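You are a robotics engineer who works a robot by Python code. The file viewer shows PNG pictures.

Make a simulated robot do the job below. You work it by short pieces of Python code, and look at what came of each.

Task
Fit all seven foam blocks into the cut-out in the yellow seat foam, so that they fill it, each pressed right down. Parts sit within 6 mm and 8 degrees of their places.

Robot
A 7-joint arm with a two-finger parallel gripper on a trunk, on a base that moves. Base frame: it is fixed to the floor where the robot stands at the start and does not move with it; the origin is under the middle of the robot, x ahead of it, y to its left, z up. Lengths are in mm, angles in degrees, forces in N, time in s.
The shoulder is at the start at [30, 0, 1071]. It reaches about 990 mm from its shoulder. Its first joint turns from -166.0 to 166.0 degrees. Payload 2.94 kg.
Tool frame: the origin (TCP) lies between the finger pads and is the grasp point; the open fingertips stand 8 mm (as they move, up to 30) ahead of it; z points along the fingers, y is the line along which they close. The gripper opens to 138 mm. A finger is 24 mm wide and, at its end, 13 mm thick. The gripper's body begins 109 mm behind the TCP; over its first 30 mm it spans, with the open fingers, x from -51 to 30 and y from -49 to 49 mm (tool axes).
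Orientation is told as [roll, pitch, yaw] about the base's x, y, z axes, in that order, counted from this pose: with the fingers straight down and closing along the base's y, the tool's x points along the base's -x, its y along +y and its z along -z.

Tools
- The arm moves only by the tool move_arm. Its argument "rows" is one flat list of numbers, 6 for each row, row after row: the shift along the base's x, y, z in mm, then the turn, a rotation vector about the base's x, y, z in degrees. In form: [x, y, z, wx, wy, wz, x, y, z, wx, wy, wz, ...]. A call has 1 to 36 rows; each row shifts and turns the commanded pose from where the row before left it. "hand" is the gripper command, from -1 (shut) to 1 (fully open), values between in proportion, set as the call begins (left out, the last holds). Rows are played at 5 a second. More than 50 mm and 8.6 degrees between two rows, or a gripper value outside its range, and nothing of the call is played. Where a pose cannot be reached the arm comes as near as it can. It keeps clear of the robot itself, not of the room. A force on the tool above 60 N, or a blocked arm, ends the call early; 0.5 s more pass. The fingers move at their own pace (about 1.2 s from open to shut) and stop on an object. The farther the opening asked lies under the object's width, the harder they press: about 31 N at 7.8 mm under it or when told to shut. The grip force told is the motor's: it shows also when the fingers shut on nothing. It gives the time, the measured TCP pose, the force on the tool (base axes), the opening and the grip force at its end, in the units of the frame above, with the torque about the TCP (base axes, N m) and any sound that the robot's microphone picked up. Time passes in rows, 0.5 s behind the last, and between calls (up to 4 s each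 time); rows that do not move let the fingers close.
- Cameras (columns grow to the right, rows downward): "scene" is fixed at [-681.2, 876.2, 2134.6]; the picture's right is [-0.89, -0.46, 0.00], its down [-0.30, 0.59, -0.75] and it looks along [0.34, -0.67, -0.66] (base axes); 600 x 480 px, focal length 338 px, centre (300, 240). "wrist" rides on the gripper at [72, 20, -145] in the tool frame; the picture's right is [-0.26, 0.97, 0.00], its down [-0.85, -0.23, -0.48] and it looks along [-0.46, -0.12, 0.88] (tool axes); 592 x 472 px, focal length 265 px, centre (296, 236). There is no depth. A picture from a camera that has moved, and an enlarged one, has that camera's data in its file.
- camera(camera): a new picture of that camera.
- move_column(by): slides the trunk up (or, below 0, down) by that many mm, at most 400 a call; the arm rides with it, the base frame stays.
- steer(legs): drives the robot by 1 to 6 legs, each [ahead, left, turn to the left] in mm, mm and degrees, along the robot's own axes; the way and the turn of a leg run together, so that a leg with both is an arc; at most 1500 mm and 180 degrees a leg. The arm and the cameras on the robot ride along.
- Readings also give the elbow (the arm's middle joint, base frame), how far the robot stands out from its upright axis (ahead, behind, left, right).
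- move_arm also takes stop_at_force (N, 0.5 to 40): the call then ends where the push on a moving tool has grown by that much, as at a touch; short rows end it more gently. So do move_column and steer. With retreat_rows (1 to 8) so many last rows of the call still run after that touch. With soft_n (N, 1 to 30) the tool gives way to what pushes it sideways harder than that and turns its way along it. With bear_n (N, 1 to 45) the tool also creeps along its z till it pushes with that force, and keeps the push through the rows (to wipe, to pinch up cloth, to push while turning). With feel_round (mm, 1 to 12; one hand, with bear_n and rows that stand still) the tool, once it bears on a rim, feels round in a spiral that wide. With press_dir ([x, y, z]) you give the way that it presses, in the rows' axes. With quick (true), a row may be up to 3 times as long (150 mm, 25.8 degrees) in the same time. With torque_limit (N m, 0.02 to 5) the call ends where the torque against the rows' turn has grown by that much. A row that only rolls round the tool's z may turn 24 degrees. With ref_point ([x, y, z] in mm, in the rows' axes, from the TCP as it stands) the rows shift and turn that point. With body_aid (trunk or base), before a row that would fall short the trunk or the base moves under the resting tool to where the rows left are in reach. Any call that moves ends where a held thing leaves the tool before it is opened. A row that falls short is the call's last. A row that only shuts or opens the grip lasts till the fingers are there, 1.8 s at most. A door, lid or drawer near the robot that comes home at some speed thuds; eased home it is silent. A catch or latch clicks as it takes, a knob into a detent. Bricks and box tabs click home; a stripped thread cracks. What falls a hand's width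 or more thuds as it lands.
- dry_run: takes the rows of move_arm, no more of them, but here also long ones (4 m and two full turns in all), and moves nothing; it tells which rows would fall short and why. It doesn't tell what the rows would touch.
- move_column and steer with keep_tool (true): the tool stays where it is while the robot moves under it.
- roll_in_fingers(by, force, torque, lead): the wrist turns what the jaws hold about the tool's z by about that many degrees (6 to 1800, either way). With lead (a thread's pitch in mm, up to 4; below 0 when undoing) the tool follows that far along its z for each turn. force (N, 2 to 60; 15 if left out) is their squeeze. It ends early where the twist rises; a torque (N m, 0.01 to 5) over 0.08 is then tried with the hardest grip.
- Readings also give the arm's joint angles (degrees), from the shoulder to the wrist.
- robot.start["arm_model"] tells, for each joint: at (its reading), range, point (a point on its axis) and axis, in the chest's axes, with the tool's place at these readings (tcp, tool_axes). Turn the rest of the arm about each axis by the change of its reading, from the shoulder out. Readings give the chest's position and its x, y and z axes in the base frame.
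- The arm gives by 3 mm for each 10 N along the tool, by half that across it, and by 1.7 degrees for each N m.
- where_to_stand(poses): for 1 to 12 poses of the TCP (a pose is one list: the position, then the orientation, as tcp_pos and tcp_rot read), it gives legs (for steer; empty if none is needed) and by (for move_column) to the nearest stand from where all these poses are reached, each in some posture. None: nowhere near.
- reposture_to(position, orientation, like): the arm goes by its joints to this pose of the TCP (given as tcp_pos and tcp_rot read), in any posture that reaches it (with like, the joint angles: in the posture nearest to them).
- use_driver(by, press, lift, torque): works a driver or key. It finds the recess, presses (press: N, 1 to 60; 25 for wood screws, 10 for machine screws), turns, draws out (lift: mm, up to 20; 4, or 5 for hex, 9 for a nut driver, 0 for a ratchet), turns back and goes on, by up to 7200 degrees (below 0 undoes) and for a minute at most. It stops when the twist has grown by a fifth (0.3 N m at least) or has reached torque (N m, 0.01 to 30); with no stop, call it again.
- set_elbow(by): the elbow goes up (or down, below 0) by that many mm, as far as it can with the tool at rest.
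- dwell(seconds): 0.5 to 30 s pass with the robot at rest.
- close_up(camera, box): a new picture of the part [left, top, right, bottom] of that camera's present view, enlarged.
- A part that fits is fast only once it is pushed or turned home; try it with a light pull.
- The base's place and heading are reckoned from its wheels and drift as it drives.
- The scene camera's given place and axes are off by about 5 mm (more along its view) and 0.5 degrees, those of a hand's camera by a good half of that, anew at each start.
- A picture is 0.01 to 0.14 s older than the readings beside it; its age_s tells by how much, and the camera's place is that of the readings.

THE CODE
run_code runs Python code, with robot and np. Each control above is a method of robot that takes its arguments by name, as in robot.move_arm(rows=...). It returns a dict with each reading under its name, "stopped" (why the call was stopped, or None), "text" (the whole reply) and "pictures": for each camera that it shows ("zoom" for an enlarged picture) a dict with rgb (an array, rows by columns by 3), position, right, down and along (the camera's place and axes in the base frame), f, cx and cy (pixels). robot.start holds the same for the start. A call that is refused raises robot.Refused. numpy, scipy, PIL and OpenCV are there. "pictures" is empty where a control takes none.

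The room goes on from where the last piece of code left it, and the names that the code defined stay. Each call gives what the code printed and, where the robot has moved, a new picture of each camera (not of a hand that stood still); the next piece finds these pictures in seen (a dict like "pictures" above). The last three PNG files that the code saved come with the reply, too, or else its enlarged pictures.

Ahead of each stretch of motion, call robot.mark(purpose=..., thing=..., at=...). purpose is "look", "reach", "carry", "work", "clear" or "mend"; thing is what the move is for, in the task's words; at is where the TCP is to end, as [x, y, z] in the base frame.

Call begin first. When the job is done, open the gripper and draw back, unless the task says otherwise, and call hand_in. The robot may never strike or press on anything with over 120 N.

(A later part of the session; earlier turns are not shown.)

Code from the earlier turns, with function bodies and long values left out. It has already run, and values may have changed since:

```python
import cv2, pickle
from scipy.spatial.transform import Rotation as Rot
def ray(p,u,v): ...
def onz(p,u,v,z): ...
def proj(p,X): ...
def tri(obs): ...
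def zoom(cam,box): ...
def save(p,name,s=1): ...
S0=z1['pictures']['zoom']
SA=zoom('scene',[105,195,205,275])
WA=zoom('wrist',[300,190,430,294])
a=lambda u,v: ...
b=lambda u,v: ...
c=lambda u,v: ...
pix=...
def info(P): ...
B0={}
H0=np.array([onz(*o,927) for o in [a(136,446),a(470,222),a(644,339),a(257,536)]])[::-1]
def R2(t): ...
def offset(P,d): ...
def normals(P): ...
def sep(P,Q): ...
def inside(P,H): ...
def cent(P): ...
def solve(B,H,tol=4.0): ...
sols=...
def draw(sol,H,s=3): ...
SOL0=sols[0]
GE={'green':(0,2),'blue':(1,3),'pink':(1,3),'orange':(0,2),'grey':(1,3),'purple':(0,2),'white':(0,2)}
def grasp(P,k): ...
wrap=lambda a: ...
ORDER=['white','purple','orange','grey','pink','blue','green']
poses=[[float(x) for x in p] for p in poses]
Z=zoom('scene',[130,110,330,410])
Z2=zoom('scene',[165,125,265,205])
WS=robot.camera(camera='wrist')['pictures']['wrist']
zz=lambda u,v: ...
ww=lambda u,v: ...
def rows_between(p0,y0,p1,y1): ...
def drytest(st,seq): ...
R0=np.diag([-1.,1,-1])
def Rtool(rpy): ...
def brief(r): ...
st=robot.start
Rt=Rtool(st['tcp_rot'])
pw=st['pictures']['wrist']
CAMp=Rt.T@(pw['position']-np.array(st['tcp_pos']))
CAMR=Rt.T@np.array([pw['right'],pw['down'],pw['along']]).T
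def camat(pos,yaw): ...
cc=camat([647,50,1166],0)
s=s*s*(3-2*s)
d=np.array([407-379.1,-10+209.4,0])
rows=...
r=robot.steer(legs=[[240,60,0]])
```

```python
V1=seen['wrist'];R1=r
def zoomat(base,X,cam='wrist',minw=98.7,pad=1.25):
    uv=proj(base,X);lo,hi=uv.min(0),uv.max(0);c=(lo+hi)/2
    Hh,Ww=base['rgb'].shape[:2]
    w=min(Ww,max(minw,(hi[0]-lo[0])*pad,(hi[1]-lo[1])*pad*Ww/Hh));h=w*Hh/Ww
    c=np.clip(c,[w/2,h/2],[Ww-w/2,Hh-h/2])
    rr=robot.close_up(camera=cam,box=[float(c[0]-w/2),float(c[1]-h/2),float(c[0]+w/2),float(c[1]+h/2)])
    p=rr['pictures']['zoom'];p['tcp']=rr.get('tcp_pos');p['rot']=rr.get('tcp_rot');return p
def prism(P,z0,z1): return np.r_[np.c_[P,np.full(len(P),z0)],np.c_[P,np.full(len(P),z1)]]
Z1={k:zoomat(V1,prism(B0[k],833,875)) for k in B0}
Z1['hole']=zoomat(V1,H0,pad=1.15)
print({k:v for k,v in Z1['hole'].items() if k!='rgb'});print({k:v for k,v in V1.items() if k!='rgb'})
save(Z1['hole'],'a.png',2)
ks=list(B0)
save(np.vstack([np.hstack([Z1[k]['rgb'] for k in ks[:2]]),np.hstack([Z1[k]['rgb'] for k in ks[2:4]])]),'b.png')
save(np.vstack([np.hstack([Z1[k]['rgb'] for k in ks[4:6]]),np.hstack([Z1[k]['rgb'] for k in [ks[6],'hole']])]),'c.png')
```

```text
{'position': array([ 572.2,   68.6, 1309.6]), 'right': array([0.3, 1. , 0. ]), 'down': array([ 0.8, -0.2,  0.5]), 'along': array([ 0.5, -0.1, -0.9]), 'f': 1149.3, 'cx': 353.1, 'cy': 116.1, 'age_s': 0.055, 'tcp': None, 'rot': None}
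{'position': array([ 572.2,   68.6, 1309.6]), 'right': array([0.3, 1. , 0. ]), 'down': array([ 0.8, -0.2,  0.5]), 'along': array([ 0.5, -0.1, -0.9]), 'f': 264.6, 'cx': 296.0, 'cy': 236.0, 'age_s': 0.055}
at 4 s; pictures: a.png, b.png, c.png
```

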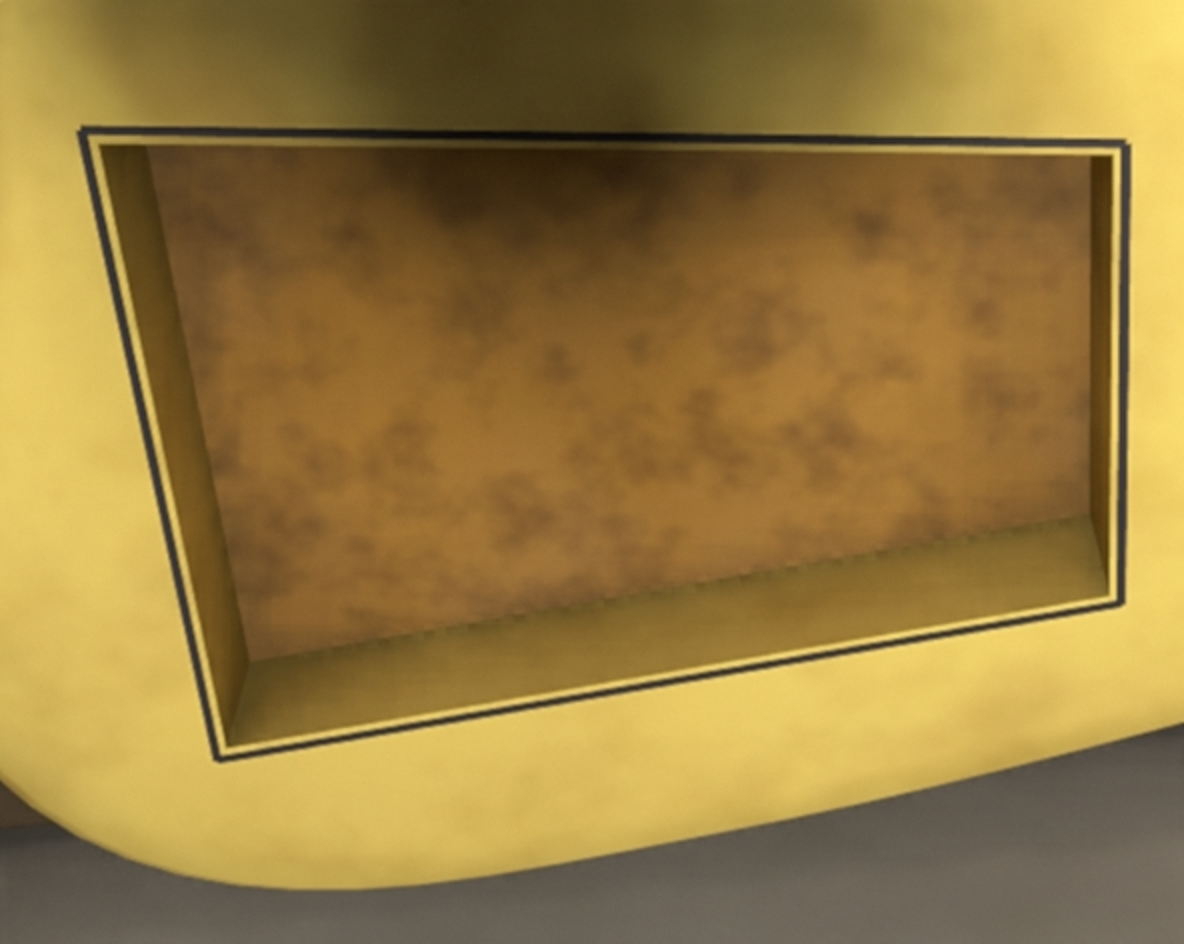

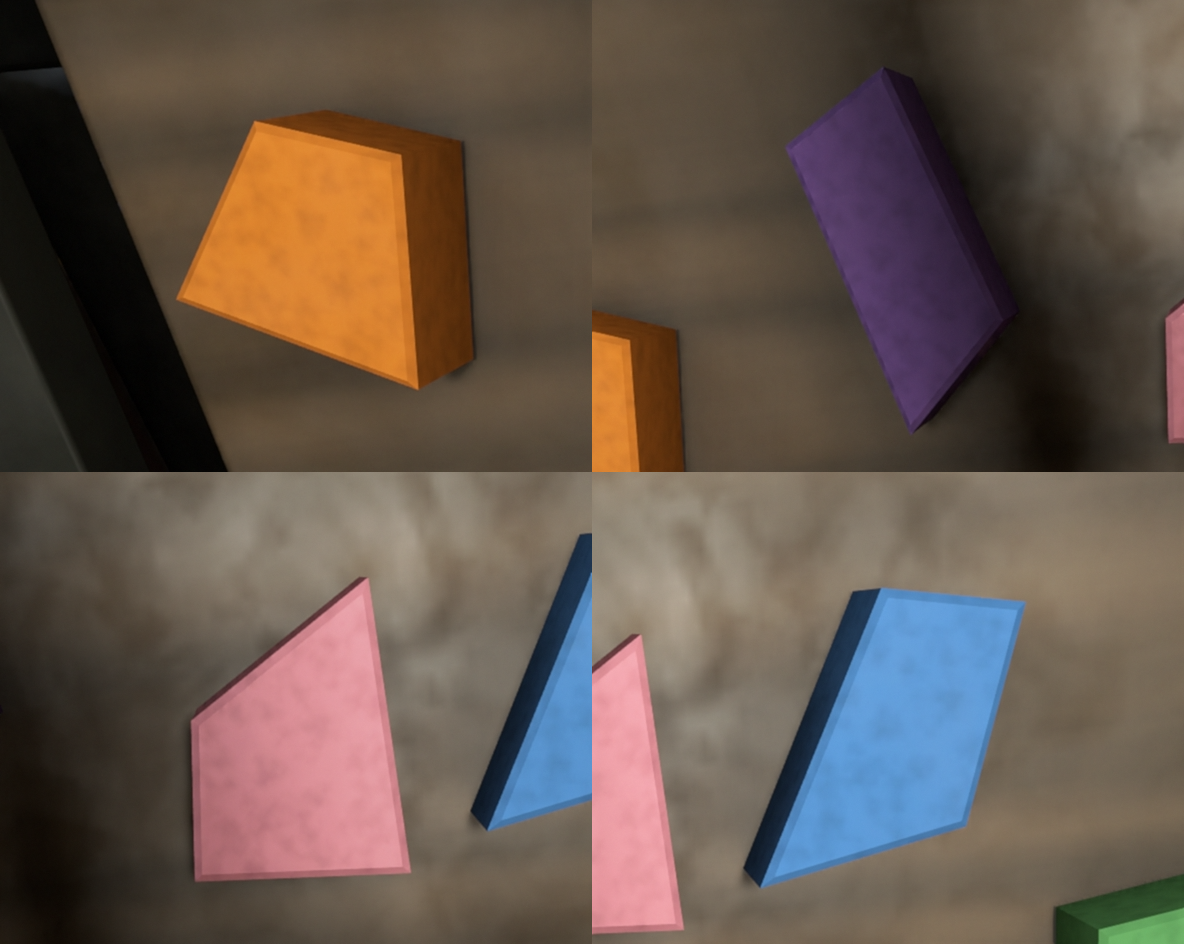

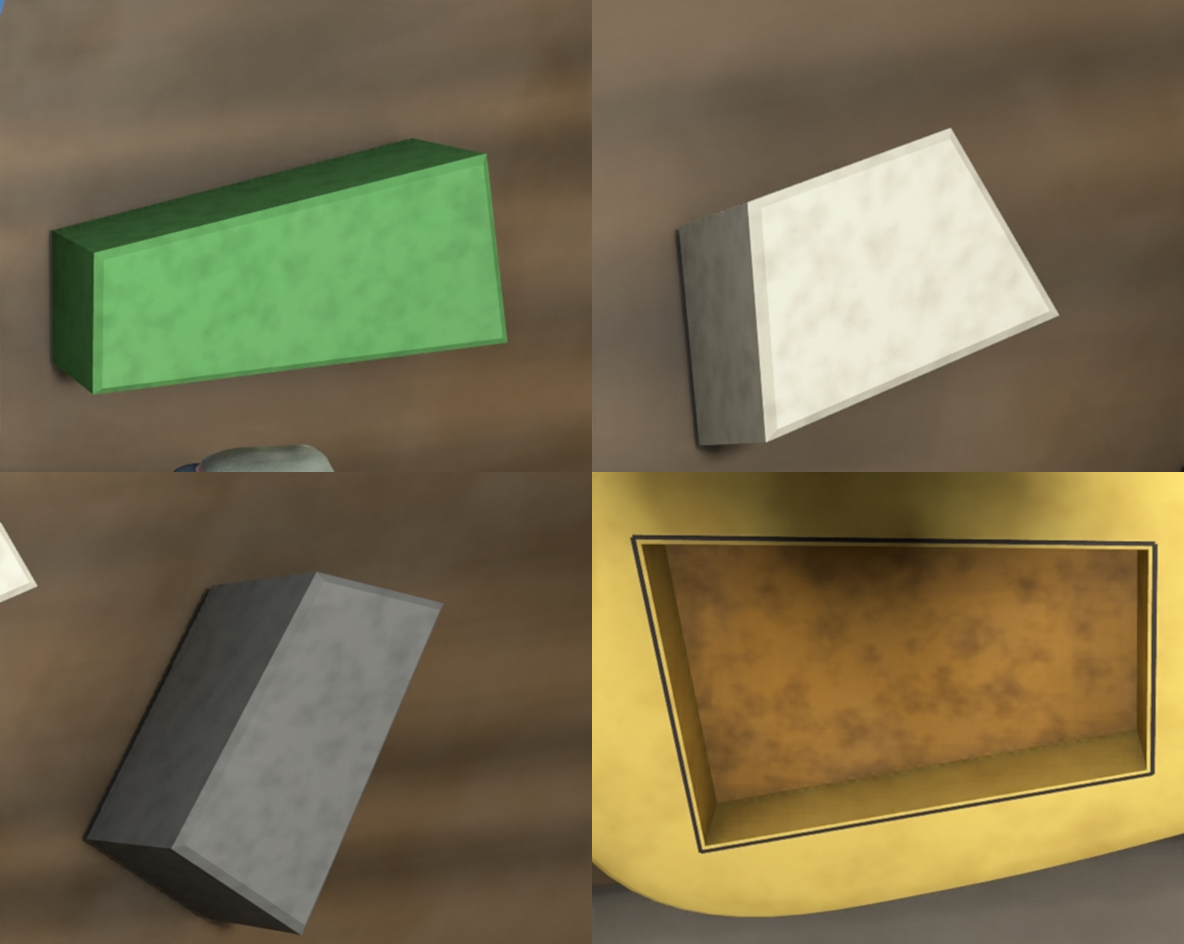

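```python
from scipy import ndimage as ndi
from scipy.optimize import least_squares
def fit_edge(p,A,B,rng=4,t0=0.1,t1=0.9,n=40,sig=0.8,minmag=1.5,thr=0.6):
    im=p['rgb'].astype(np.float32)
    A=np.array(A,float);B=np.array(B,float);d=B-A;L=np.linalg.norm(d);d/=L;nn=np.array([d[1],-d[0]])
    ts=np.linspace(t0,t1,n)*L;ss=np.arange(-rng-3,rng+3.01,0.25);al=np.linspace(-1.5,1.5,4)
    P=A+(ts[:,None,None,None]+al[None,None,:,None])*d+ss[None,:,None,None]*nn
    ok=(P[...,0].min((1,2))>1)&(P[...,1].min((1,2))>1)&(P[...,0].max((1,2))<im.shape[1]-1)&(P[...,1].max((1,2))<im.shape[0]-1)
    pr=np.stack([ndi.map_coordinates(im[...,c],[P[...,1]-0.5,P[...,0]-0.5],order=1,mode='nearest').mean(2) for c in range(3)],-1)
    g=np.linalg.norm(ndi.gaussian_filter1d(pr,sig*4,axis=1,order=1),axis=2)*4
    pts=[]
    for i in range(n):
        gi=g[i,12:-12];j=int(gi.argmax())
        if not ok[i] or j==0 or j==len(gi)-1 or gi[j]<minmag: continue
        o=0.5*(gi[j-1]-gi[j+1])/(gi[j-1]-2*gi[j]+gi[j+1]);pts.append((ts[i],ss[12+j]+o*0.25))
    if len(pts)<6: return None
    pts=np.array(pts);best=None
    for i in range(len(pts)):
        for j in range(i+3,len(pts),2):
            m=(pts[j,1]-pts[i,1])/(pts[j,0]-pts[i,0])
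            if abs(m)>0.12: continue
            inl=np.abs(pts[:,1]-pts[i,1]-m*(pts[:,0]-pts[i,0]))<thr
            if best is None or inl.sum()>best.sum(): best=inl
    if best is None or best.sum()<6: return None
    q=pts[best];c=np.polyfit(q[:,0],q[:,1],1);tt=np.percentile(q[:,0],[5,95])
    return A+tt[:,None]*d+np.polyval(c,tt)[:,None]*nn,int(best.sum())
def isect(l1,l2):
    s=np.linalg.solve(np.array([l1[1]-l1[0],l2[0]-l2[1]]).T,l2[0]-l1[0]);return l1[0]+s[0]*(l1[1]-l1[0])
OBS=[];VIEWS={}
def addpoly(view,p,name,lev,uv,rng=3,edges=range(4)):
    out=[]
    for i in edges:
        f=fit_edge(p,uv[i],uv[(i+1)%4],rng)
        if f is not None and f[1]>=15: OBS.append((view,{k:v for k,v in p.items() if k!='rgb'},name,i,lev,f[0]))
        out.append(None if f is None else f[1])
    return out
def order(p,uv,P,z):
    pr=proj(p,np.c_[P,np.full(4,z)]);uv=np.array(uv,float);pr+=uv.mean(0)-pr.mean(0)
    return np.array([uv[np.linalg.norm(uv-q,axis=1).argmin()] for q in pr])
man={'orange':[(255,121),(401,154),(418,390),(176,299)],'purple':[(884-592,67),(1003-592,322),(912-592,433),(785-592,150)],
'pink':[(368,578-472),(411,873-472),(195,882-472),(191,720-472)],'blue':[(881-592,588-472),(1026-592,602-472),(967-592,826-472),(761-592,888-472)],
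'green':[(94,253),(487,153),(508,342),(93,394)],'white':[(748-592,202),(951-592,127),(1059-592,315),(765-592,442)],'grey':[(317,572-472),(444,603-472),(302,934-472),(172,849-472)]}
for k in man:
    print(k,addpoly('v1',Z1[k],k,'t',order(Z1[k],man[k],B0[k],874)),addpoly('s',pix[k][0][0],k,'t',np.array([o[1:] for o in pix[k]])[::-1],rng=1.5))
hv=order(Z1['hole'],np.array([(100,144),(1113,156),(1108,594),(226,748)])/2,H0[:,:2],927)
print(addpoly('v1',Z1['hole'],'hole','r',hv,rng=1.5))
hf=order(Z1['hole'],np.array([(147,146),(1091,156),(1089,516),(248,663)])/2,H0[:,:2],927)
print(addpoly('v1',Z1['hole'],'hole','f',hf,rng=2.5,edges=[1,2,3]))
print(addpoly('v0',WA,'orange','t',order(WA,np.array([(360,457),(158,386),(286,248),(412,273)])/1.5,B0['orange'],874)))
def corners(view,name,lev):
    L={o[3]:o[5] for o in OBS if o[0]==view and o[2]==name and o[4]==lev}
    return np.array([isect(L[(i-1)%4],L[i]) for i in range(4)])
B1={}
for k in man:
    uv=corners('v1',k,'t');B1[k]=np.array([onz(Z1[k],*q,873)[:2] for q in uv])
    print(k,info(B1[k]),B1[k].mean(0)-B0[k].mean(0))
    try: print('    z',[tri([(Z1[k],*uv[i]),(pix[k][0][0],*corners('s',k,'t')[i])])[0][2].round(1) for i in range(4)])
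    except Exception as e: print(e)
uv=corners('v1','hole','r')
for z in (920,925,930):
    H1=np.array([onz(Z1['hole'],*q,z)[:2] for q in uv]);print(z,H1.tolist(),info(H1))
sh=[a(136,446),a(470,222),a(644,339),a(257,536)][::-1]
print([tri([(Z1['hole'],*uv[i]),sh[i]]) for i in range(4)])
```

```text
orange [40, 40, 40, 40] [40, 40, 36, 40]
purple [40, 38, 34, 40] [40, 40, 40, 40]
pink [40, 40, 40, 40] [40, 40, 40, 40]
blue [40, 40, 40, 40] [40, 40, 40, 40]
green [40, 40, 40, 40] [40, 40, 37, 40]
white [40, 40, 40, 40] [40, 40, 40, 40]
grey [40, 40, 40, 40] [40, 40, 40, 30]
[40, 40, 40, 40]
[40, 37, 40]
[40, 40, 40, 40]
orange (2736, array([36.1, 54.1, 63.6, 59.8]), array([ 94.2, 114.4,  75. ,  76.5])) [4.5 5.7]
    z [np.float64(871.3), np.float64(871.0), np.float64(872.0), np.float64(873.3)]
purple (3431, array([75.9, 39. , 89.5, 49.7]), array([113. ,  81.1, 103.5,  62.4])) [5.4 2.7]
    z [np.float64(871.1), np.float64(870.4), np.float64(870.6), np.float64(871.7)]
pink (2825, array([54.1, 38.9, 57. , 70. ]), array([ 65. , 125.9,  88.2,  81. ])) [5.5 0.1]
    z [np.float64(870.1), np.float64(870.9), np.float64(872.3), np.float64(871.4)]
blue (2475, array([35.3, 72.4, 53.9, 50.8]), array([ 85.9, 104.9,  54.1, 115.1])) [ 7.  -2.1]
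    z [np.float64(869.0), np.float64(869.5), np.float64(871.1), np.float64(870.3)]
green (4780, array([101.1,  38.4, 112.7,  52.3]), array([98.1, 95.1, 91.8, 75. ])) [ 7.4 -4. ]
    z [np.float64(867.8), np.float64(869.1), np.float64(870.1), np.float64(867.9)]
white (2633, array([44. , 49.7, 67. , 49.9]), array([117.6,  89.7,  85.7,  67.1])) [ 8.8 -3.9]
    z [np.float64(867.7), np.float64(868.2), np.float64(868.5), np.float64(867.5)]
grey (3430, array([38.3, 69.7, 54. , 85.2]), array([ 98.9,  90.4, 105.1,  65.6])) [ 9.9 -6.5]
    z [np.float64(866.4), np.float64(866.9), np.float64(867.4), np.float64(867.1)]
920 [[779.9460082613795, 92.0101385611849], [727.2060599865958, -92.366311428112], [872.2826854799102, -122.02669174205579], [882.1833905562444, 72.41205145083876]] (24193, array([191.8, 148.1, 194.7, 104.1]), array([95.1, 85.6, 81.4, 97.9]))
925 [[777.2798633914953, 91.7097004379664], [725.2167625021683, -90.30052201040007], [868.4315216518826, -119.58025062626965], [878.2051642914056, 72.36312881928282]] (23576, array([189.3, 146.2, 192.2, 102.8]), array([95.1, 85.6, 81.4, 97.9]))
930 [[774.613718521611, 91.4092623147479], [723.2274650177408, -88.23473259268818], [864.5803578238549, -117.13380951048353], [874.2269380265667, 72.31420618772688]] (22967, array([186.8, 144.3, 189.7, 101.4]), array([95.1, 85.6, 81.4, 97.9]))
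[(array([775. ,  91.6, 929.9]), [0.3137906698966764, 0.3137906698967186]), (array([721.1, -88.2, 933.8]), [1.65645000159714, 1.6564500015970873]), (array([ 856.1, -112.9,  940.3]), [0.9561169267992591, 0.956116926799161]), (array([874.9,  72.5, 929.5]), [0.2697310514807358, 0.2697310514803914])]
at 4 s; pictures: none, as the robot has not moved
```

```python
FL=zoom('wrist',[125,225,223.7,303.7]);FR=zoom('wrist',[380,168,478.7,246.7])
save(FL['rgb']*1.6,'a.png',2);save(FR['rgb']*1.3,'b.png',2)
def toolcam(p,r):
    Rt=Rtool(r['tcp_rot']);q=dict(p);q['position']=Rt.T@(p['position']-np.array(r['tcp_pos']))
    for k in('right','down','along'):q[k]=Rt.T@p[k]
    return q
for p,s in((FL,-1),(FR,1)):
    print(proj(toolcam(p,R1),[[12,s*69,8],[-12,s*69,8]])*2)
print(toolcam(V1,R1)['position'],toolcam(V1,R1)['along'].tolist(),CAMR[:,2].tolist())
```

```text
[[786.6  93.1]
 [971.9 448.1]]
[[313.7 119.1]
 [346.4 554.6]]
[  71.3   18.2 -144.5] [-0.4594, -0.1247, 0.8794] [-0.45978165693288486, -0.1255026611194002, 0.879]
at 4 s; pictures: a.png, b.png
```

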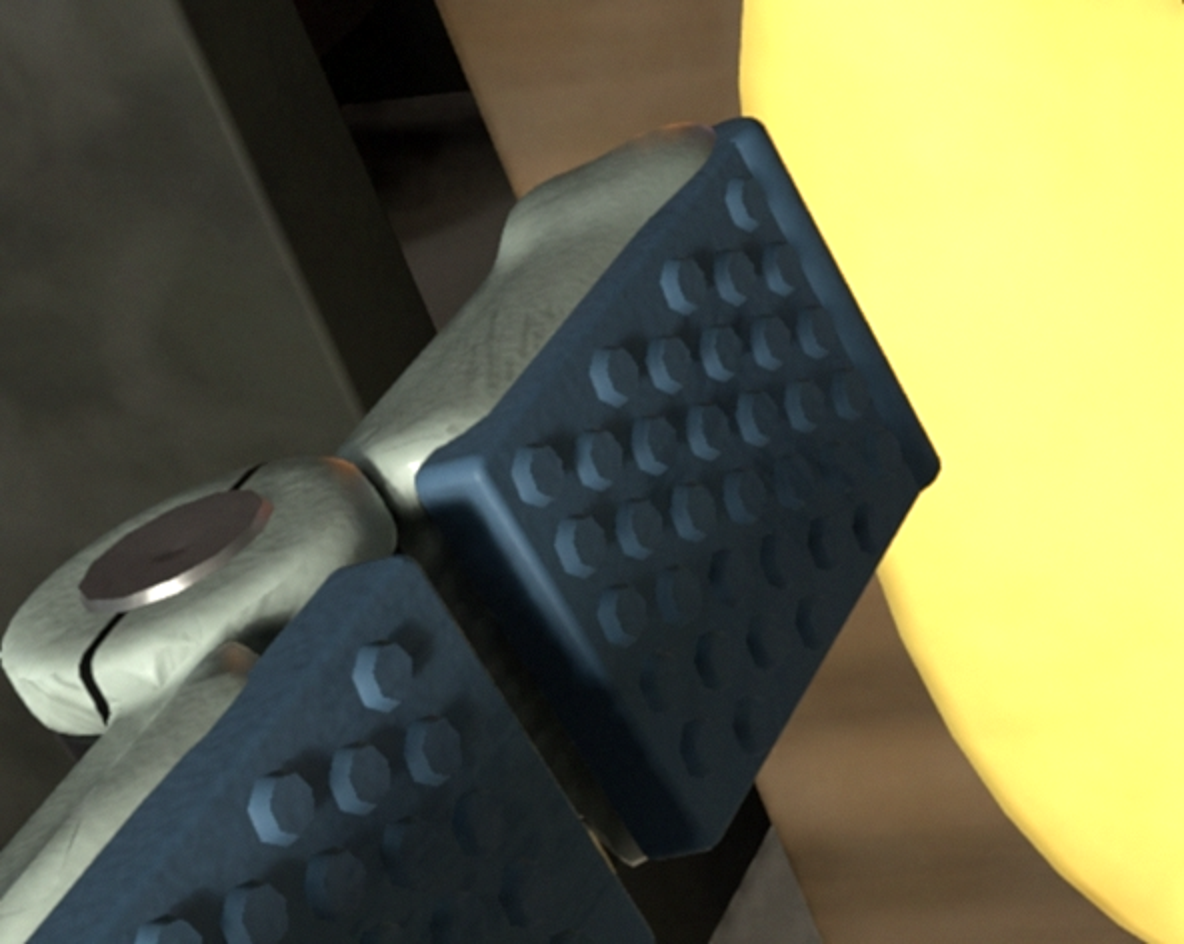

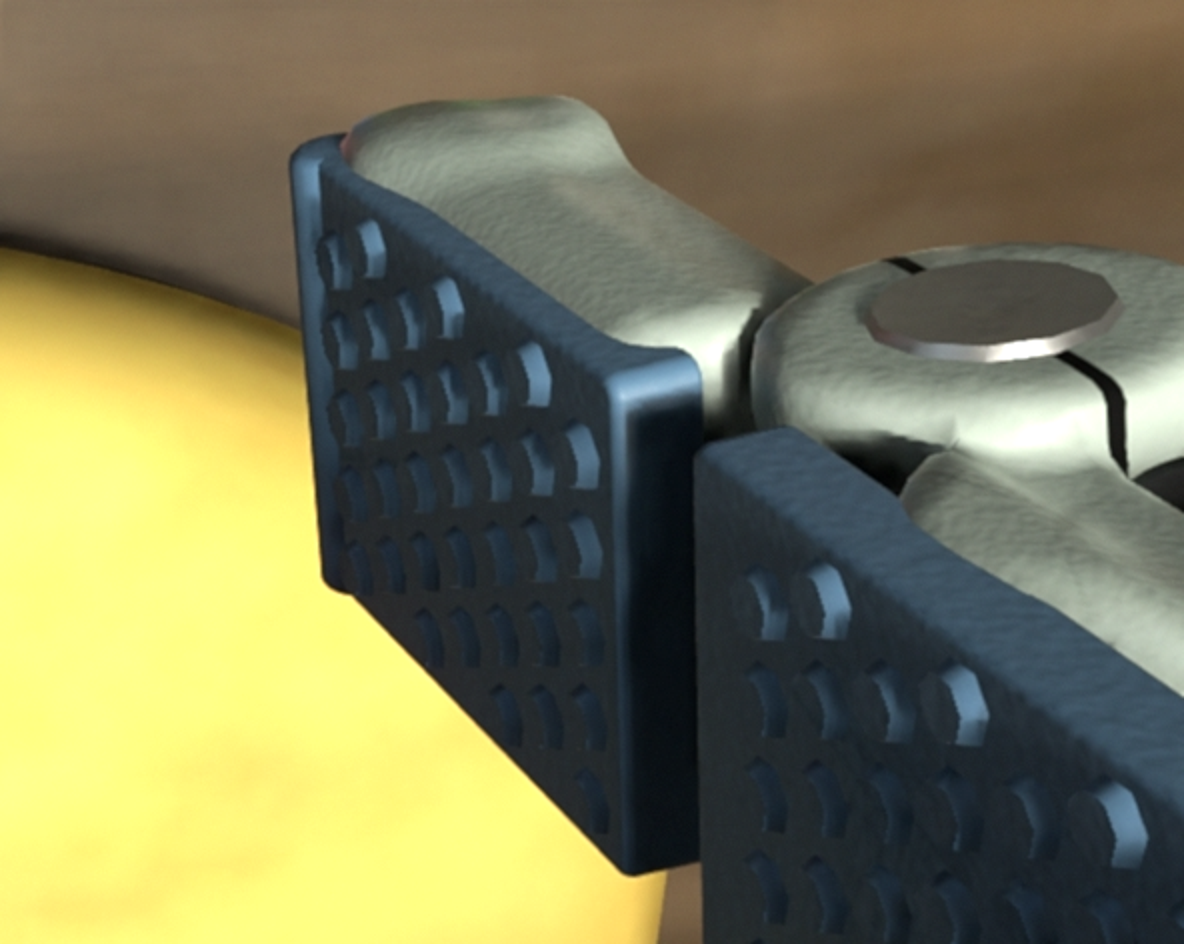

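```python
CAMp=np.array([71.9,18.8,-144.5]);CAMR=R0.T@np.array([pw['right'],pw['down'],pw['along']]).T
CAMR=Rot.from_matrix(CAMR).as_matrix()
LOG=[]
def campose(p):
    M=Rot.from_matrix(np.array([p['right'],p['down'],p['along']]).T).as_matrix();Rt=M@CAMR.T
    return np.array(p['position'])-Rt@CAMp,Rt
def rpy(Rt): return Rot.from_matrix(Rt@R0.T).as_euler('xyz',degrees=True)
hand=lambda w:float(np.clip(w/138*2-1,-1,1))
CMD=np.r_[campose(V1)[0],0.0]
def path_rows(start,wps,vmax=45,wmax=8.3,blend=40,acc=14):
    pts=[np.array(start,float)]+[np.array(w,float) for w in wps]
    sc=np.array([1,1,1,vmax/wmax]);dist=lambda d:np.maximum(np.linalg.norm(d[...,:3],axis=-1),np.abs(d[...,3])*sc[3])
    dense=[pts[0]]
    for i in range(1,len(pts)-1):
        d0=pts[i]-pts[i-1];d1=pts[i+1]-pts[i];l0,l1=dist(d0),dist(d1)
        A=pts[i]-d0*min(blend/l0,0.5);B=pts[i]+d1*min(blend/l1,0.5)
        for t in np.linspace(0,1,12): dense.append((1-t)**2*A+2*t*(1-t)*pts[i]+t*t*B)
    dense.append(pts[-1]);dense=np.array(dense)
    s=np.r_[0,np.cumsum(dist(np.diff(dense,axis=0)))];L=s[-1]
    n=1
    while True:
        v=np.array([min(vmax,acc*(i+0.6),acc*(n-i-0.4)) for i in range(n)])
        if v.sum()>=L: break
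        n+=1
    ss=np.r_[0,np.cumsum(v)]/v.sum()*L
    q=np.stack([np.interp(ss,s,dense[:,j]) for j in range(4)],1);d=np.diff(q,axis=0)
    return [float(x) for row in d for x in (row[0],row[1],row[2],0,0,row[3])]
def after(r):
    global last
    last=r;brief(r)
    if 'wrist' in r['pictures']:
        p,Rt=campose(r['pictures']['wrist']);LOG.append((CMD.copy(),np.array(r['tcp_pos']),np.array(r['tcp_rot']),p,rpy(Rt)))
        print('   cmd',CMD,'cam-tcp',p,np.round(rpy(Rt),2).tolist())
def go(wps,w=None,vmax=45,blend=40,acc=14,wmax=8.3,pre=0,post=0,**kw):
    global CMD
    rows=[0.]*6*pre+path_rows(CMD,wps,vmax=vmax,blend=blend,acc=acc,wmax=wmax)+[0.]*6*post
    if w is not None: kw['hand']=hand(w)
    r=robot.move_arm(rows=rows,**kw)
    CMD=np.array(wps[-1],float)
    if r['stopped']:
        p,Rt=campose(r['pictures']['wrist']);y=rpy(Rt)[2];CMD=np.r_[p,CMD[3]+wrap(y-CMD[3])]
    after(r);return r
g=grasp(B1['white'],'white');print(g,CMD)
yaw=g[1] if g[1]>0 else g[1]+180
robot.mark(purpose='reach',thing='white foam block',at=[float(g[0][0]),float(g[0][1]),950])
r=go([[*g[0],1000,yaw],[*g[0],950,yaw]],w=76,blend=60)
V2=r['pictures']['wrist']
```

```text
(array([587.7, 283.3]), np.float64(94.99123181760557), np.float64(47.39889802322469), (np.float64(-26.8), np.float64(17.1), np.float64(0.0))) [ 644.    49.8 1165.     0. ]
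t 7.4 pos [587.7, 283.1, 950.8] rot [0.0, 0.2, 94.9] F [-0.2, 1.0, 1.0] T [0.0, -0.01, -0.01] w 76.0 g 0.1 stop None
   j [-25.3, 10.6, 10.7, 119.2, -2.7, 50.6, -57.4] chest [237.9, 59.7, 1070.7] base [239.1, 61.6, -0.1]
    ["joints allow a turn about the tool's z of: [240.0, -120.0]"]
Traceback (most recent call last):
  File "code11", line 48, in <module>
    V2=r['pictures']['wrist']
       ~~~~~~~~~~~~~^^^^^^^^^
KeyError: 'wrist'
at 7 s; pictures: scene, wrist
```

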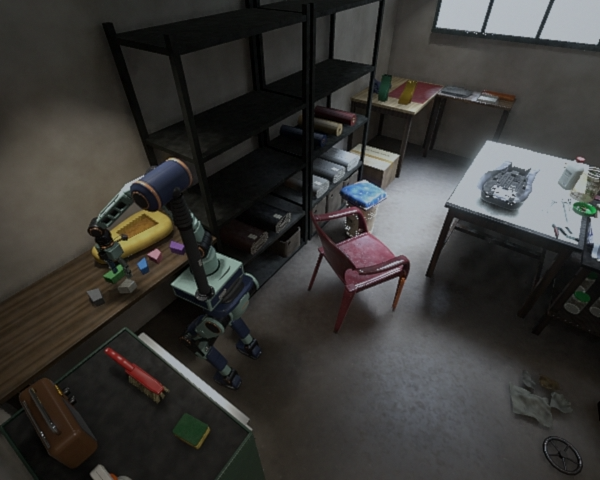

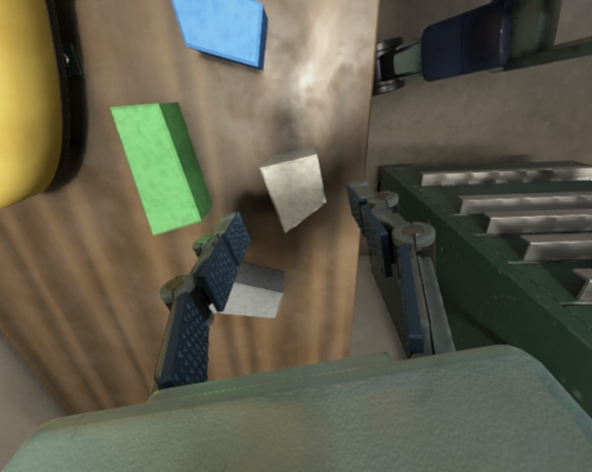

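```python
def after(r):
    global last,V
    last=r;brief(r)
    V=robot.camera(camera='wrist')['pictures']['wrist']
    p,Rt=campose(V);LOG.append((CMD.copy(),np.array(r['tcp_pos']),np.array(r['tcp_rot']),p,rpy(Rt)))
    print('   cmd',CMD,'cam-tcp',p,np.round(rpy(Rt),2).tolist())
def go(wps,w=None,vmax=45,blend=40,acc=14,wmax=8.3,pre=0,post=0,**kw):
    global CMD
    rows=[0.]*6*pre+path_rows(CMD,wps,vmax=vmax,blend=blend,acc=acc,wmax=wmax)+[0.]*6*post
    if w is not None: kw['hand']=hand(w)
    r=robot.move_arm(rows=rows,**kw)
    CMD=np.array(wps[-1],float)
    after(r)
    if r['stopped']:
        p,Rt=campose(V);y=rpy(Rt)[2];CMD=np.r_[p,CMD[3]+wrap(y-CMD[3])]
    return r
V2=V=seen['wrist']
for i in range(3):
    q=robot.camera(camera='wrist');print(q.get('t'),q.get('tcp_pos'),q['pictures']['wrist']['position'])
p,Rt=campose(V2);print(p,rpy(Rt).tolist(),CMD)
Z2={k:zoomat(V2,prism(B1[k],833,875)) for k in ('white','green','blue','grey')}
def overlay(p,polys,s=1,gain=1):
    im=cv2.resize(np.clip(p['rgb']*gain,0,255).astype(np.uint8),None,fx=s,fy=s,interpolation=cv2.INTER_CUBIC)
    cs=[(255,0,0),(0,255,255),(255,0,255),(0,255,0),(255,255,255)]
    for i,X in enumerate(polys):
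        cv2.polylines(im,[np.round((proj(p,X)*s-0.5)*16).astype(np.int32)],True,cs[i%5],1,cv2.LINE_AA,4)
    return im
lift=lambda P,z:np.c_[P,np.full(len(P),z)]
def grid(ims,n=2):
    ims=list(ims)
    while len(ims)%n: ims.append(np.zeros_like(ims[0]))
    return np.vstack([np.hstack(ims[i:i+n]) for i in range(0,len(ims),n)])
save(grid([overlay(Z2[k],[lift(B1[k],873)]) for k in Z2]),'a.png')
FL2=zoom('wrist',[180,200,278.7,278.7]);FR2=zoom('wrist',[320,170,418.7,248.7])
save(grid([FL2['rgb']*1.8,FR2['rgb']*1.8]),'b.png')
```

```text
None None [ 575.   210.8 1093.8]
None None [ 575.   210.8 1093.8]
None None [ 575.   210.8 1093.8]
[587.7 283.7 949.1] [0.04051818483762739, 0.12914196764665611, 94.7681324674419] [587.7 283.3 950.   95. ]
at 7 s; pictures: a.png, b.png
```

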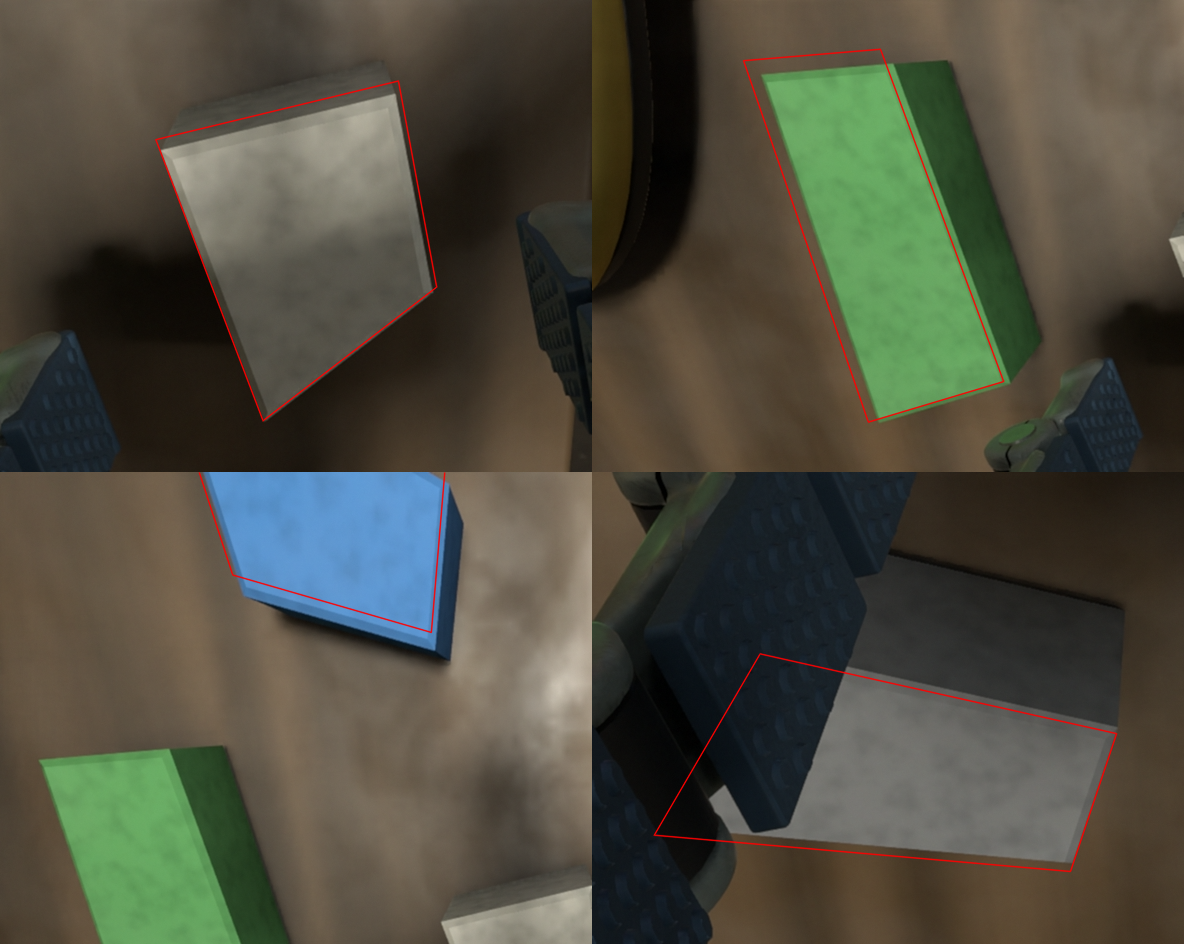

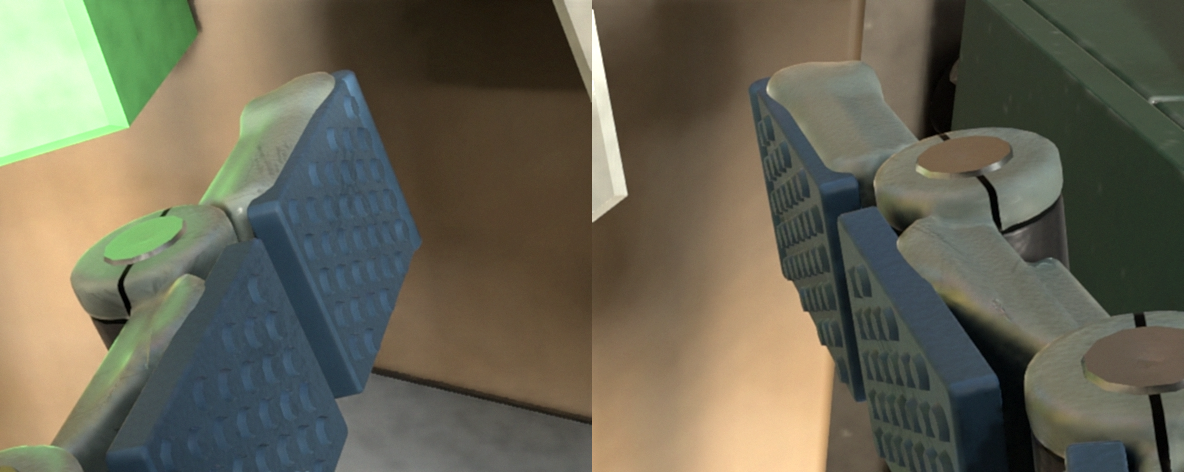

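```python
print(addpoly('v2',Z2['white'],'white','t',order(Z2['white'],[(161,150),(395,94),(434,291),(264,421)],B1['white'],870)))
print(addpoly('v2',Z2['green'],'green','t',order(Z2['green'],np.array([(762,74),(894,63),(1011,383),(879,423)])-[592,0],B1['green'],870)))
def addedge(view,p,name,lev,A,B,z,rng=3):
    P=B1[name];pr=proj(p,lift(P,z));mid=(np.array(A)+B)/2
    i=int(np.linalg.norm((pr+np.roll(pr,-1,0))/2-mid,axis=1).argmin())
    f=fit_edge(p,A,B,rng)
    if f is not None and f[1]>=15: OBS.append((view,{k:v for k,v in p.items() if k!='rgb'},name,i,lev,f[0]))
    return i,None if f is None else f[1]
print(addedge('v2',Z2['blue'],'blue','t',(243,123),(437,178),870),addedge('v2',Z2['grey'],'grey','t',(260,195),(525,254),870),addedge('v2',Z2['grey'],'grey','t',(525,254),(479,391),870),addedge('v2',Z2['grey'],'grey','t',(200,365),(479,391),870))
NAMES=list(B1)
M={'B':{k:v.copy() for k,v in B1.items()},'H':np.array([onz(Z1['hole'],*q,922)[:2] for q in corners('v1','hole','r')]),'z':{'t':869.,'r':922.,'f':892.},'he':np.zeros(6),'views':{}}
def corr(p,he=None,dv=np.zeros(6),scene=False):
    he=M['he'] if he is None else he
    q=dict(p)
    if scene:
        A=Rot.from_rotvec(dv[3:],degrees=True).as_matrix();q['position']=p['position']+dv[:3]
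        for k in('right','down','along'):q[k]=A@p[k]
        return q
    if '_pose' not in p: p['_pose']=campose(p)
    pos,Rt=p['_pose'];pos=pos+dv[:3];Rt=Rot.from_rotvec(dv[3:],degrees=True).as_matrix()@Rt
    A=Rt@Rot.from_rotvec(he[3:],degrees=True).as_matrix()@CAMR
    q['position']=pos+Rt@(CAMp+he[:3]);q['right'],q['down'],q['along']=A.T;return q
def lres(q,A,B,pts):
    uv=proj(q,[A,B]);d=uv[1]-uv[0];d/=np.linalg.norm(d)
    return ((pts-uv[0])@np.array([d[1],-d[0]]))
def bundle(verbose=True):
    vs=sorted({o[0] for o in OBS});ns=list(M['B']);zs=list(M['z'])
    x0=np.r_[np.concatenate([M['B'][k].ravel() for k in ns]),M['H'].ravel(),[M['z'][k] for k in zs],M['he'],np.concatenate([M['views'].get(v,np.zeros(6)) for v in vs])]
    def un(x):
        i=8*len(ns);B={k:x[8*j:8*j+8].reshape(4,2) for j,k in enumerate(ns)};H=x[i:i+8].reshape(4,2);i+=8
        z=dict(zip(zs,x[i:i+len(zs)]));i+=len(zs);he=x[i:i+6];i+=6
        return dict(B=B,H=H,z=z,he=he,views={v:x[i+6*j:i+6*j+6] for j,v in enumerate(vs)})
    def f(x):
        m=un(x);res=[];cache={}
        for v,p,name,i,lev,pts in OBS:
            if v not in cache: cache[v]=corr(p,m['he'],m['views'][v],v=='s')
            q=dict(cache[v],f=p['f'],cx=p['cx'],cy=p['cy'])
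            P=m['H'] if name=='hole' else m['B'][name];z=m['z'][lev]
            res.append(lres(q,[*P[i],z],[*P[(i+1)%4],z],pts)/0.4)
        res.append(m['he']/[3,3,3,.3,.3,.3])
        for v in vs: res.append(m['views'][v]/({'s':[10,10,10,.7,.7,.7],'v0':[8,8,1,.1,.1,.5]}.get(v,[.5,.5,.5,.08,.08,.08])))
        return np.concatenate(res)
    s=least_squares(f,x0,loss='soft_l1',f_scale=2,max_nfev=30);M.update(un(s.x))
    sd=un(np.sqrt(np.diag(np.linalg.pinv(s.jac.T@s.jac))))
    if verbose:
        rr=s.fun[:2*len(OBS)].reshape(-1,2)*0.4
        print('rms px',rr.std().round(2),'bad',[(o[0],o[2],o[3],o[4],np.abs(q).max().round(1)) for o,q in zip(OBS,rr) if np.abs(q).max()>1.2])
        print('z',{k:(round(float(v),1),round(float(sd['z'][k]),1)) for k,v in M['z'].items()});print('he',M['he'].round(2).tolist(),sd['he'].round(2).tolist())
        for v in vs: print(v,M['views'][v].round(2).tolist())
        print('H',M['H'].round(1).tolist(),info(M['H']))
bundle()
qs=corr(SA,dv=M['views']['s'],scene=True)
save(overlay(qs,[lift(M['H'],M['z']['r']),lift(M['H'],M['z']['f'])],s=4,gain=1.3)[380:1120,220:1340],'a.png')
```

```text
[40, 40, 40, 40]
[40, 40, 36, 40]
(3, 40) (1, 40) (0, 40) (3, 40)
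rms px 0.19 bad []
z {'t': (861.2, 3.2), 'r': (919.1, 1.6), 'f': (889.4, 1.5)}
he [-0.63, 1.18, 0.26, 0.13, 0.12, -0.02] [0.77, 0.72, 2.9, 0.08, 0.09, 0.23]
s [-0.64, 0.01, 2.84, 0.47, -0.0, -0.19]
v0 [-1.35, -0.04, 0.39, -0.01, -0.03, -0.15]
v1 [0.03, 0.01, -0.14, -0.02, -0.05, 0.01]
v2 [-0.02, -0.01, 0.04, -0.1, 0.01, -0.0]
H [[780.1, 92.4], [727.6, -92.4], [872.8, -122.0], [882.3, 72.8]] (24239, array([192.1, 148.2, 195. , 104. ]), array([95. , 85.7, 81.3, 98. ]))
at 7 s; pictures: a.png
```

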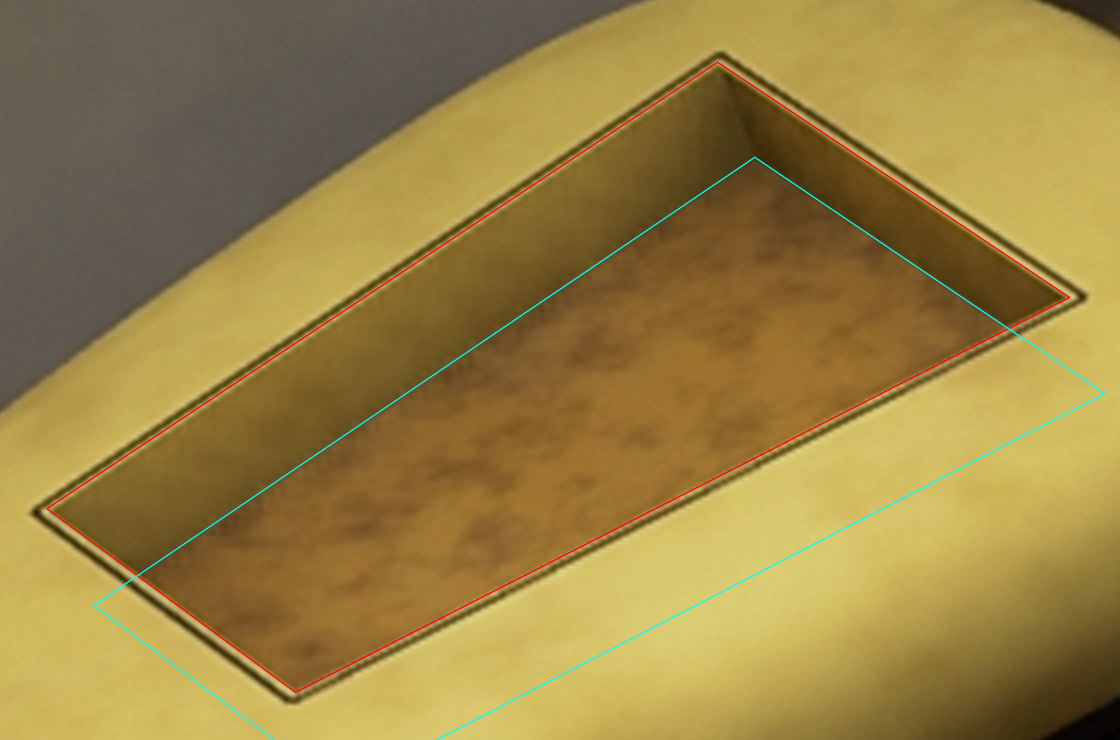

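```python
def tcam(p):
    q=dict(p);A=Rot.from_rotvec(M['he'][3:],degrees=True).as_matrix()@CAMR
    q['position']=CAMp+M['he'][:3];q['right'],q['down'],q['along']=A.T;return q
for w,pl,pr_,L_,R_,zs in [(137.8,FL,FR,np.array([(757,116),(944,474)])/2,np.array([(289,152),(323,590)])/2,(5,8,11)),(76,FL2,FR2,[(351,70),(422,245)],[(749-592,84),(783-592,279)],(20,23,26,29))]:
    for z in zs:
        Q=np.array([onz(tcam(pl),*q,z) for q in L_]+[onz(tcam(pr_),*q,z) for q in R_]);print(w,z,Q[:,:2].round(1).tolist(),(Q[2:,1].mean()-Q[:2,1].mean()).round(1))
def zof(q,P,uv):
    best=None
    for i in range(4):
        zs=np.arange(800,860,0.1);e=np.linalg.norm(proj(q,np.c_[np.tile(P[i],(len(zs),1)),zs])-uv,axis=1)
        if best is None or e.min()<best[0]:best=(e.min().round(1),zs[e.argmin()].round(1))
    return best
cv=lambda p,v:corr(p,dv=M['views'][v],scene=v=='s')
print(zof(cv(Z2['green'],'v2'),M['B']['green'],(948-592,60)),zof(cv(Z2['green'],'v2'),M['B']['green'],(1043-592,338)),zof(cv(Z2['grey'],'v2'),M['B']['grey'],(1124-592,610-472)),zof(cv(Z1['orange'],'v1'),M['B']['orange'],(462,141)),zof(cv(Z1['grey'],'v1'),M['B']['grey'],(87,838-472)))
for k in M['B']: print(k,M['B'][k].mean(0),info(M['B'][k]))
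print(sum(info(P)[0] for P in M['B'].values()))
q=zoom('wrist',[220,252,318.7,330.7]);save(overlay(cv(q,'v2'),[],s=2,gain=2.2),'a.png')
q=zoom('wrist',[125,170,223.7,248.7]);P=M['B']['green'];zt=M['z']['t'];save(overlay(cv(q,'v2'),[lift(P,zt),lift(offset(P,-2),zt+1.5)],s=2,gain=1.3),'b.png')
```

```text
137.8 5 [[12.3, -68.0], [-11.6, -68.0], [12.4, 68.0], [-11.4, 68.0]] 136.0
137.8 8 [[11.1, -69.8], [-13.3, -69.8], [11.2, 68.9], [-13.0, 69.0]] 138.7
137.8 11 [[9.9, -71.5], [-14.9, -71.6], [10.1, 69.9], [-14.7, 69.9]] 141.5
76 20 [[13.6, -36.2], [-9.7, -36.1], [13.8, 37.0], [-9.6, 36.8]] 73.1
76 23 [[12.6, -37.2], [-11.2, -37.1], [12.8, 37.3], [-11.0, 37.1]] 74.4
76 26 [[11.5, -38.2], [-12.7, -38.2], [11.7, 37.7], [-12.5, 37.4]] 75.7
76 29 [[10.5, -39.3], [-14.1, -39.2], [10.7, 38.0], [-14.0, 37.8]] 77.1
(np.float64(0.0), np.float64(821.5)) (np.float64(1.8), np.float64(818.0)) (np.float64(2.0), np.float64(820.7)) (np.float64(0.5), np.float64(820.6)) (np.float64(1.4), np.float64(821.4))
orange [ 574.2 -165.8] (2892, array([37.2, 55.6, 65.4, 61.3]), array([ 94.1, 114.4,  74.8,  76.7]))
purple [558.5 -34.8] (3617, array([77.9, 40. , 91.9, 51. ]), array([112.9,  81.2, 103.4,  62.5]))
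pink [618.8  65.8] (2974, array([55.5, 40. , 58.5, 71.9]), array([ 65. , 125.9,  88.1,  81. ]))
blue [620.3 155.7] (2601, array([36.2, 74.2, 55.2, 52.1]), array([ 85.9, 104.9,  54.1, 115.2]))
green [706.  250.6] (4995, array([103.5,  39.1, 115.3,  53.5]), array([98. , 95.2, 91.8, 75. ]))
white [587.8 288.7] (2762, array([45. , 50.9, 68.6, 51.1]), array([117.5,  89.7,  85.7,  67.1]))
grey [669.2 407.2] (3594, array([39.3, 71.3, 55.2, 87.1]), array([ 98.9,  90.3, 105.2,  65.6]))
23435
at 7 s; pictures: a.png, b.png
```

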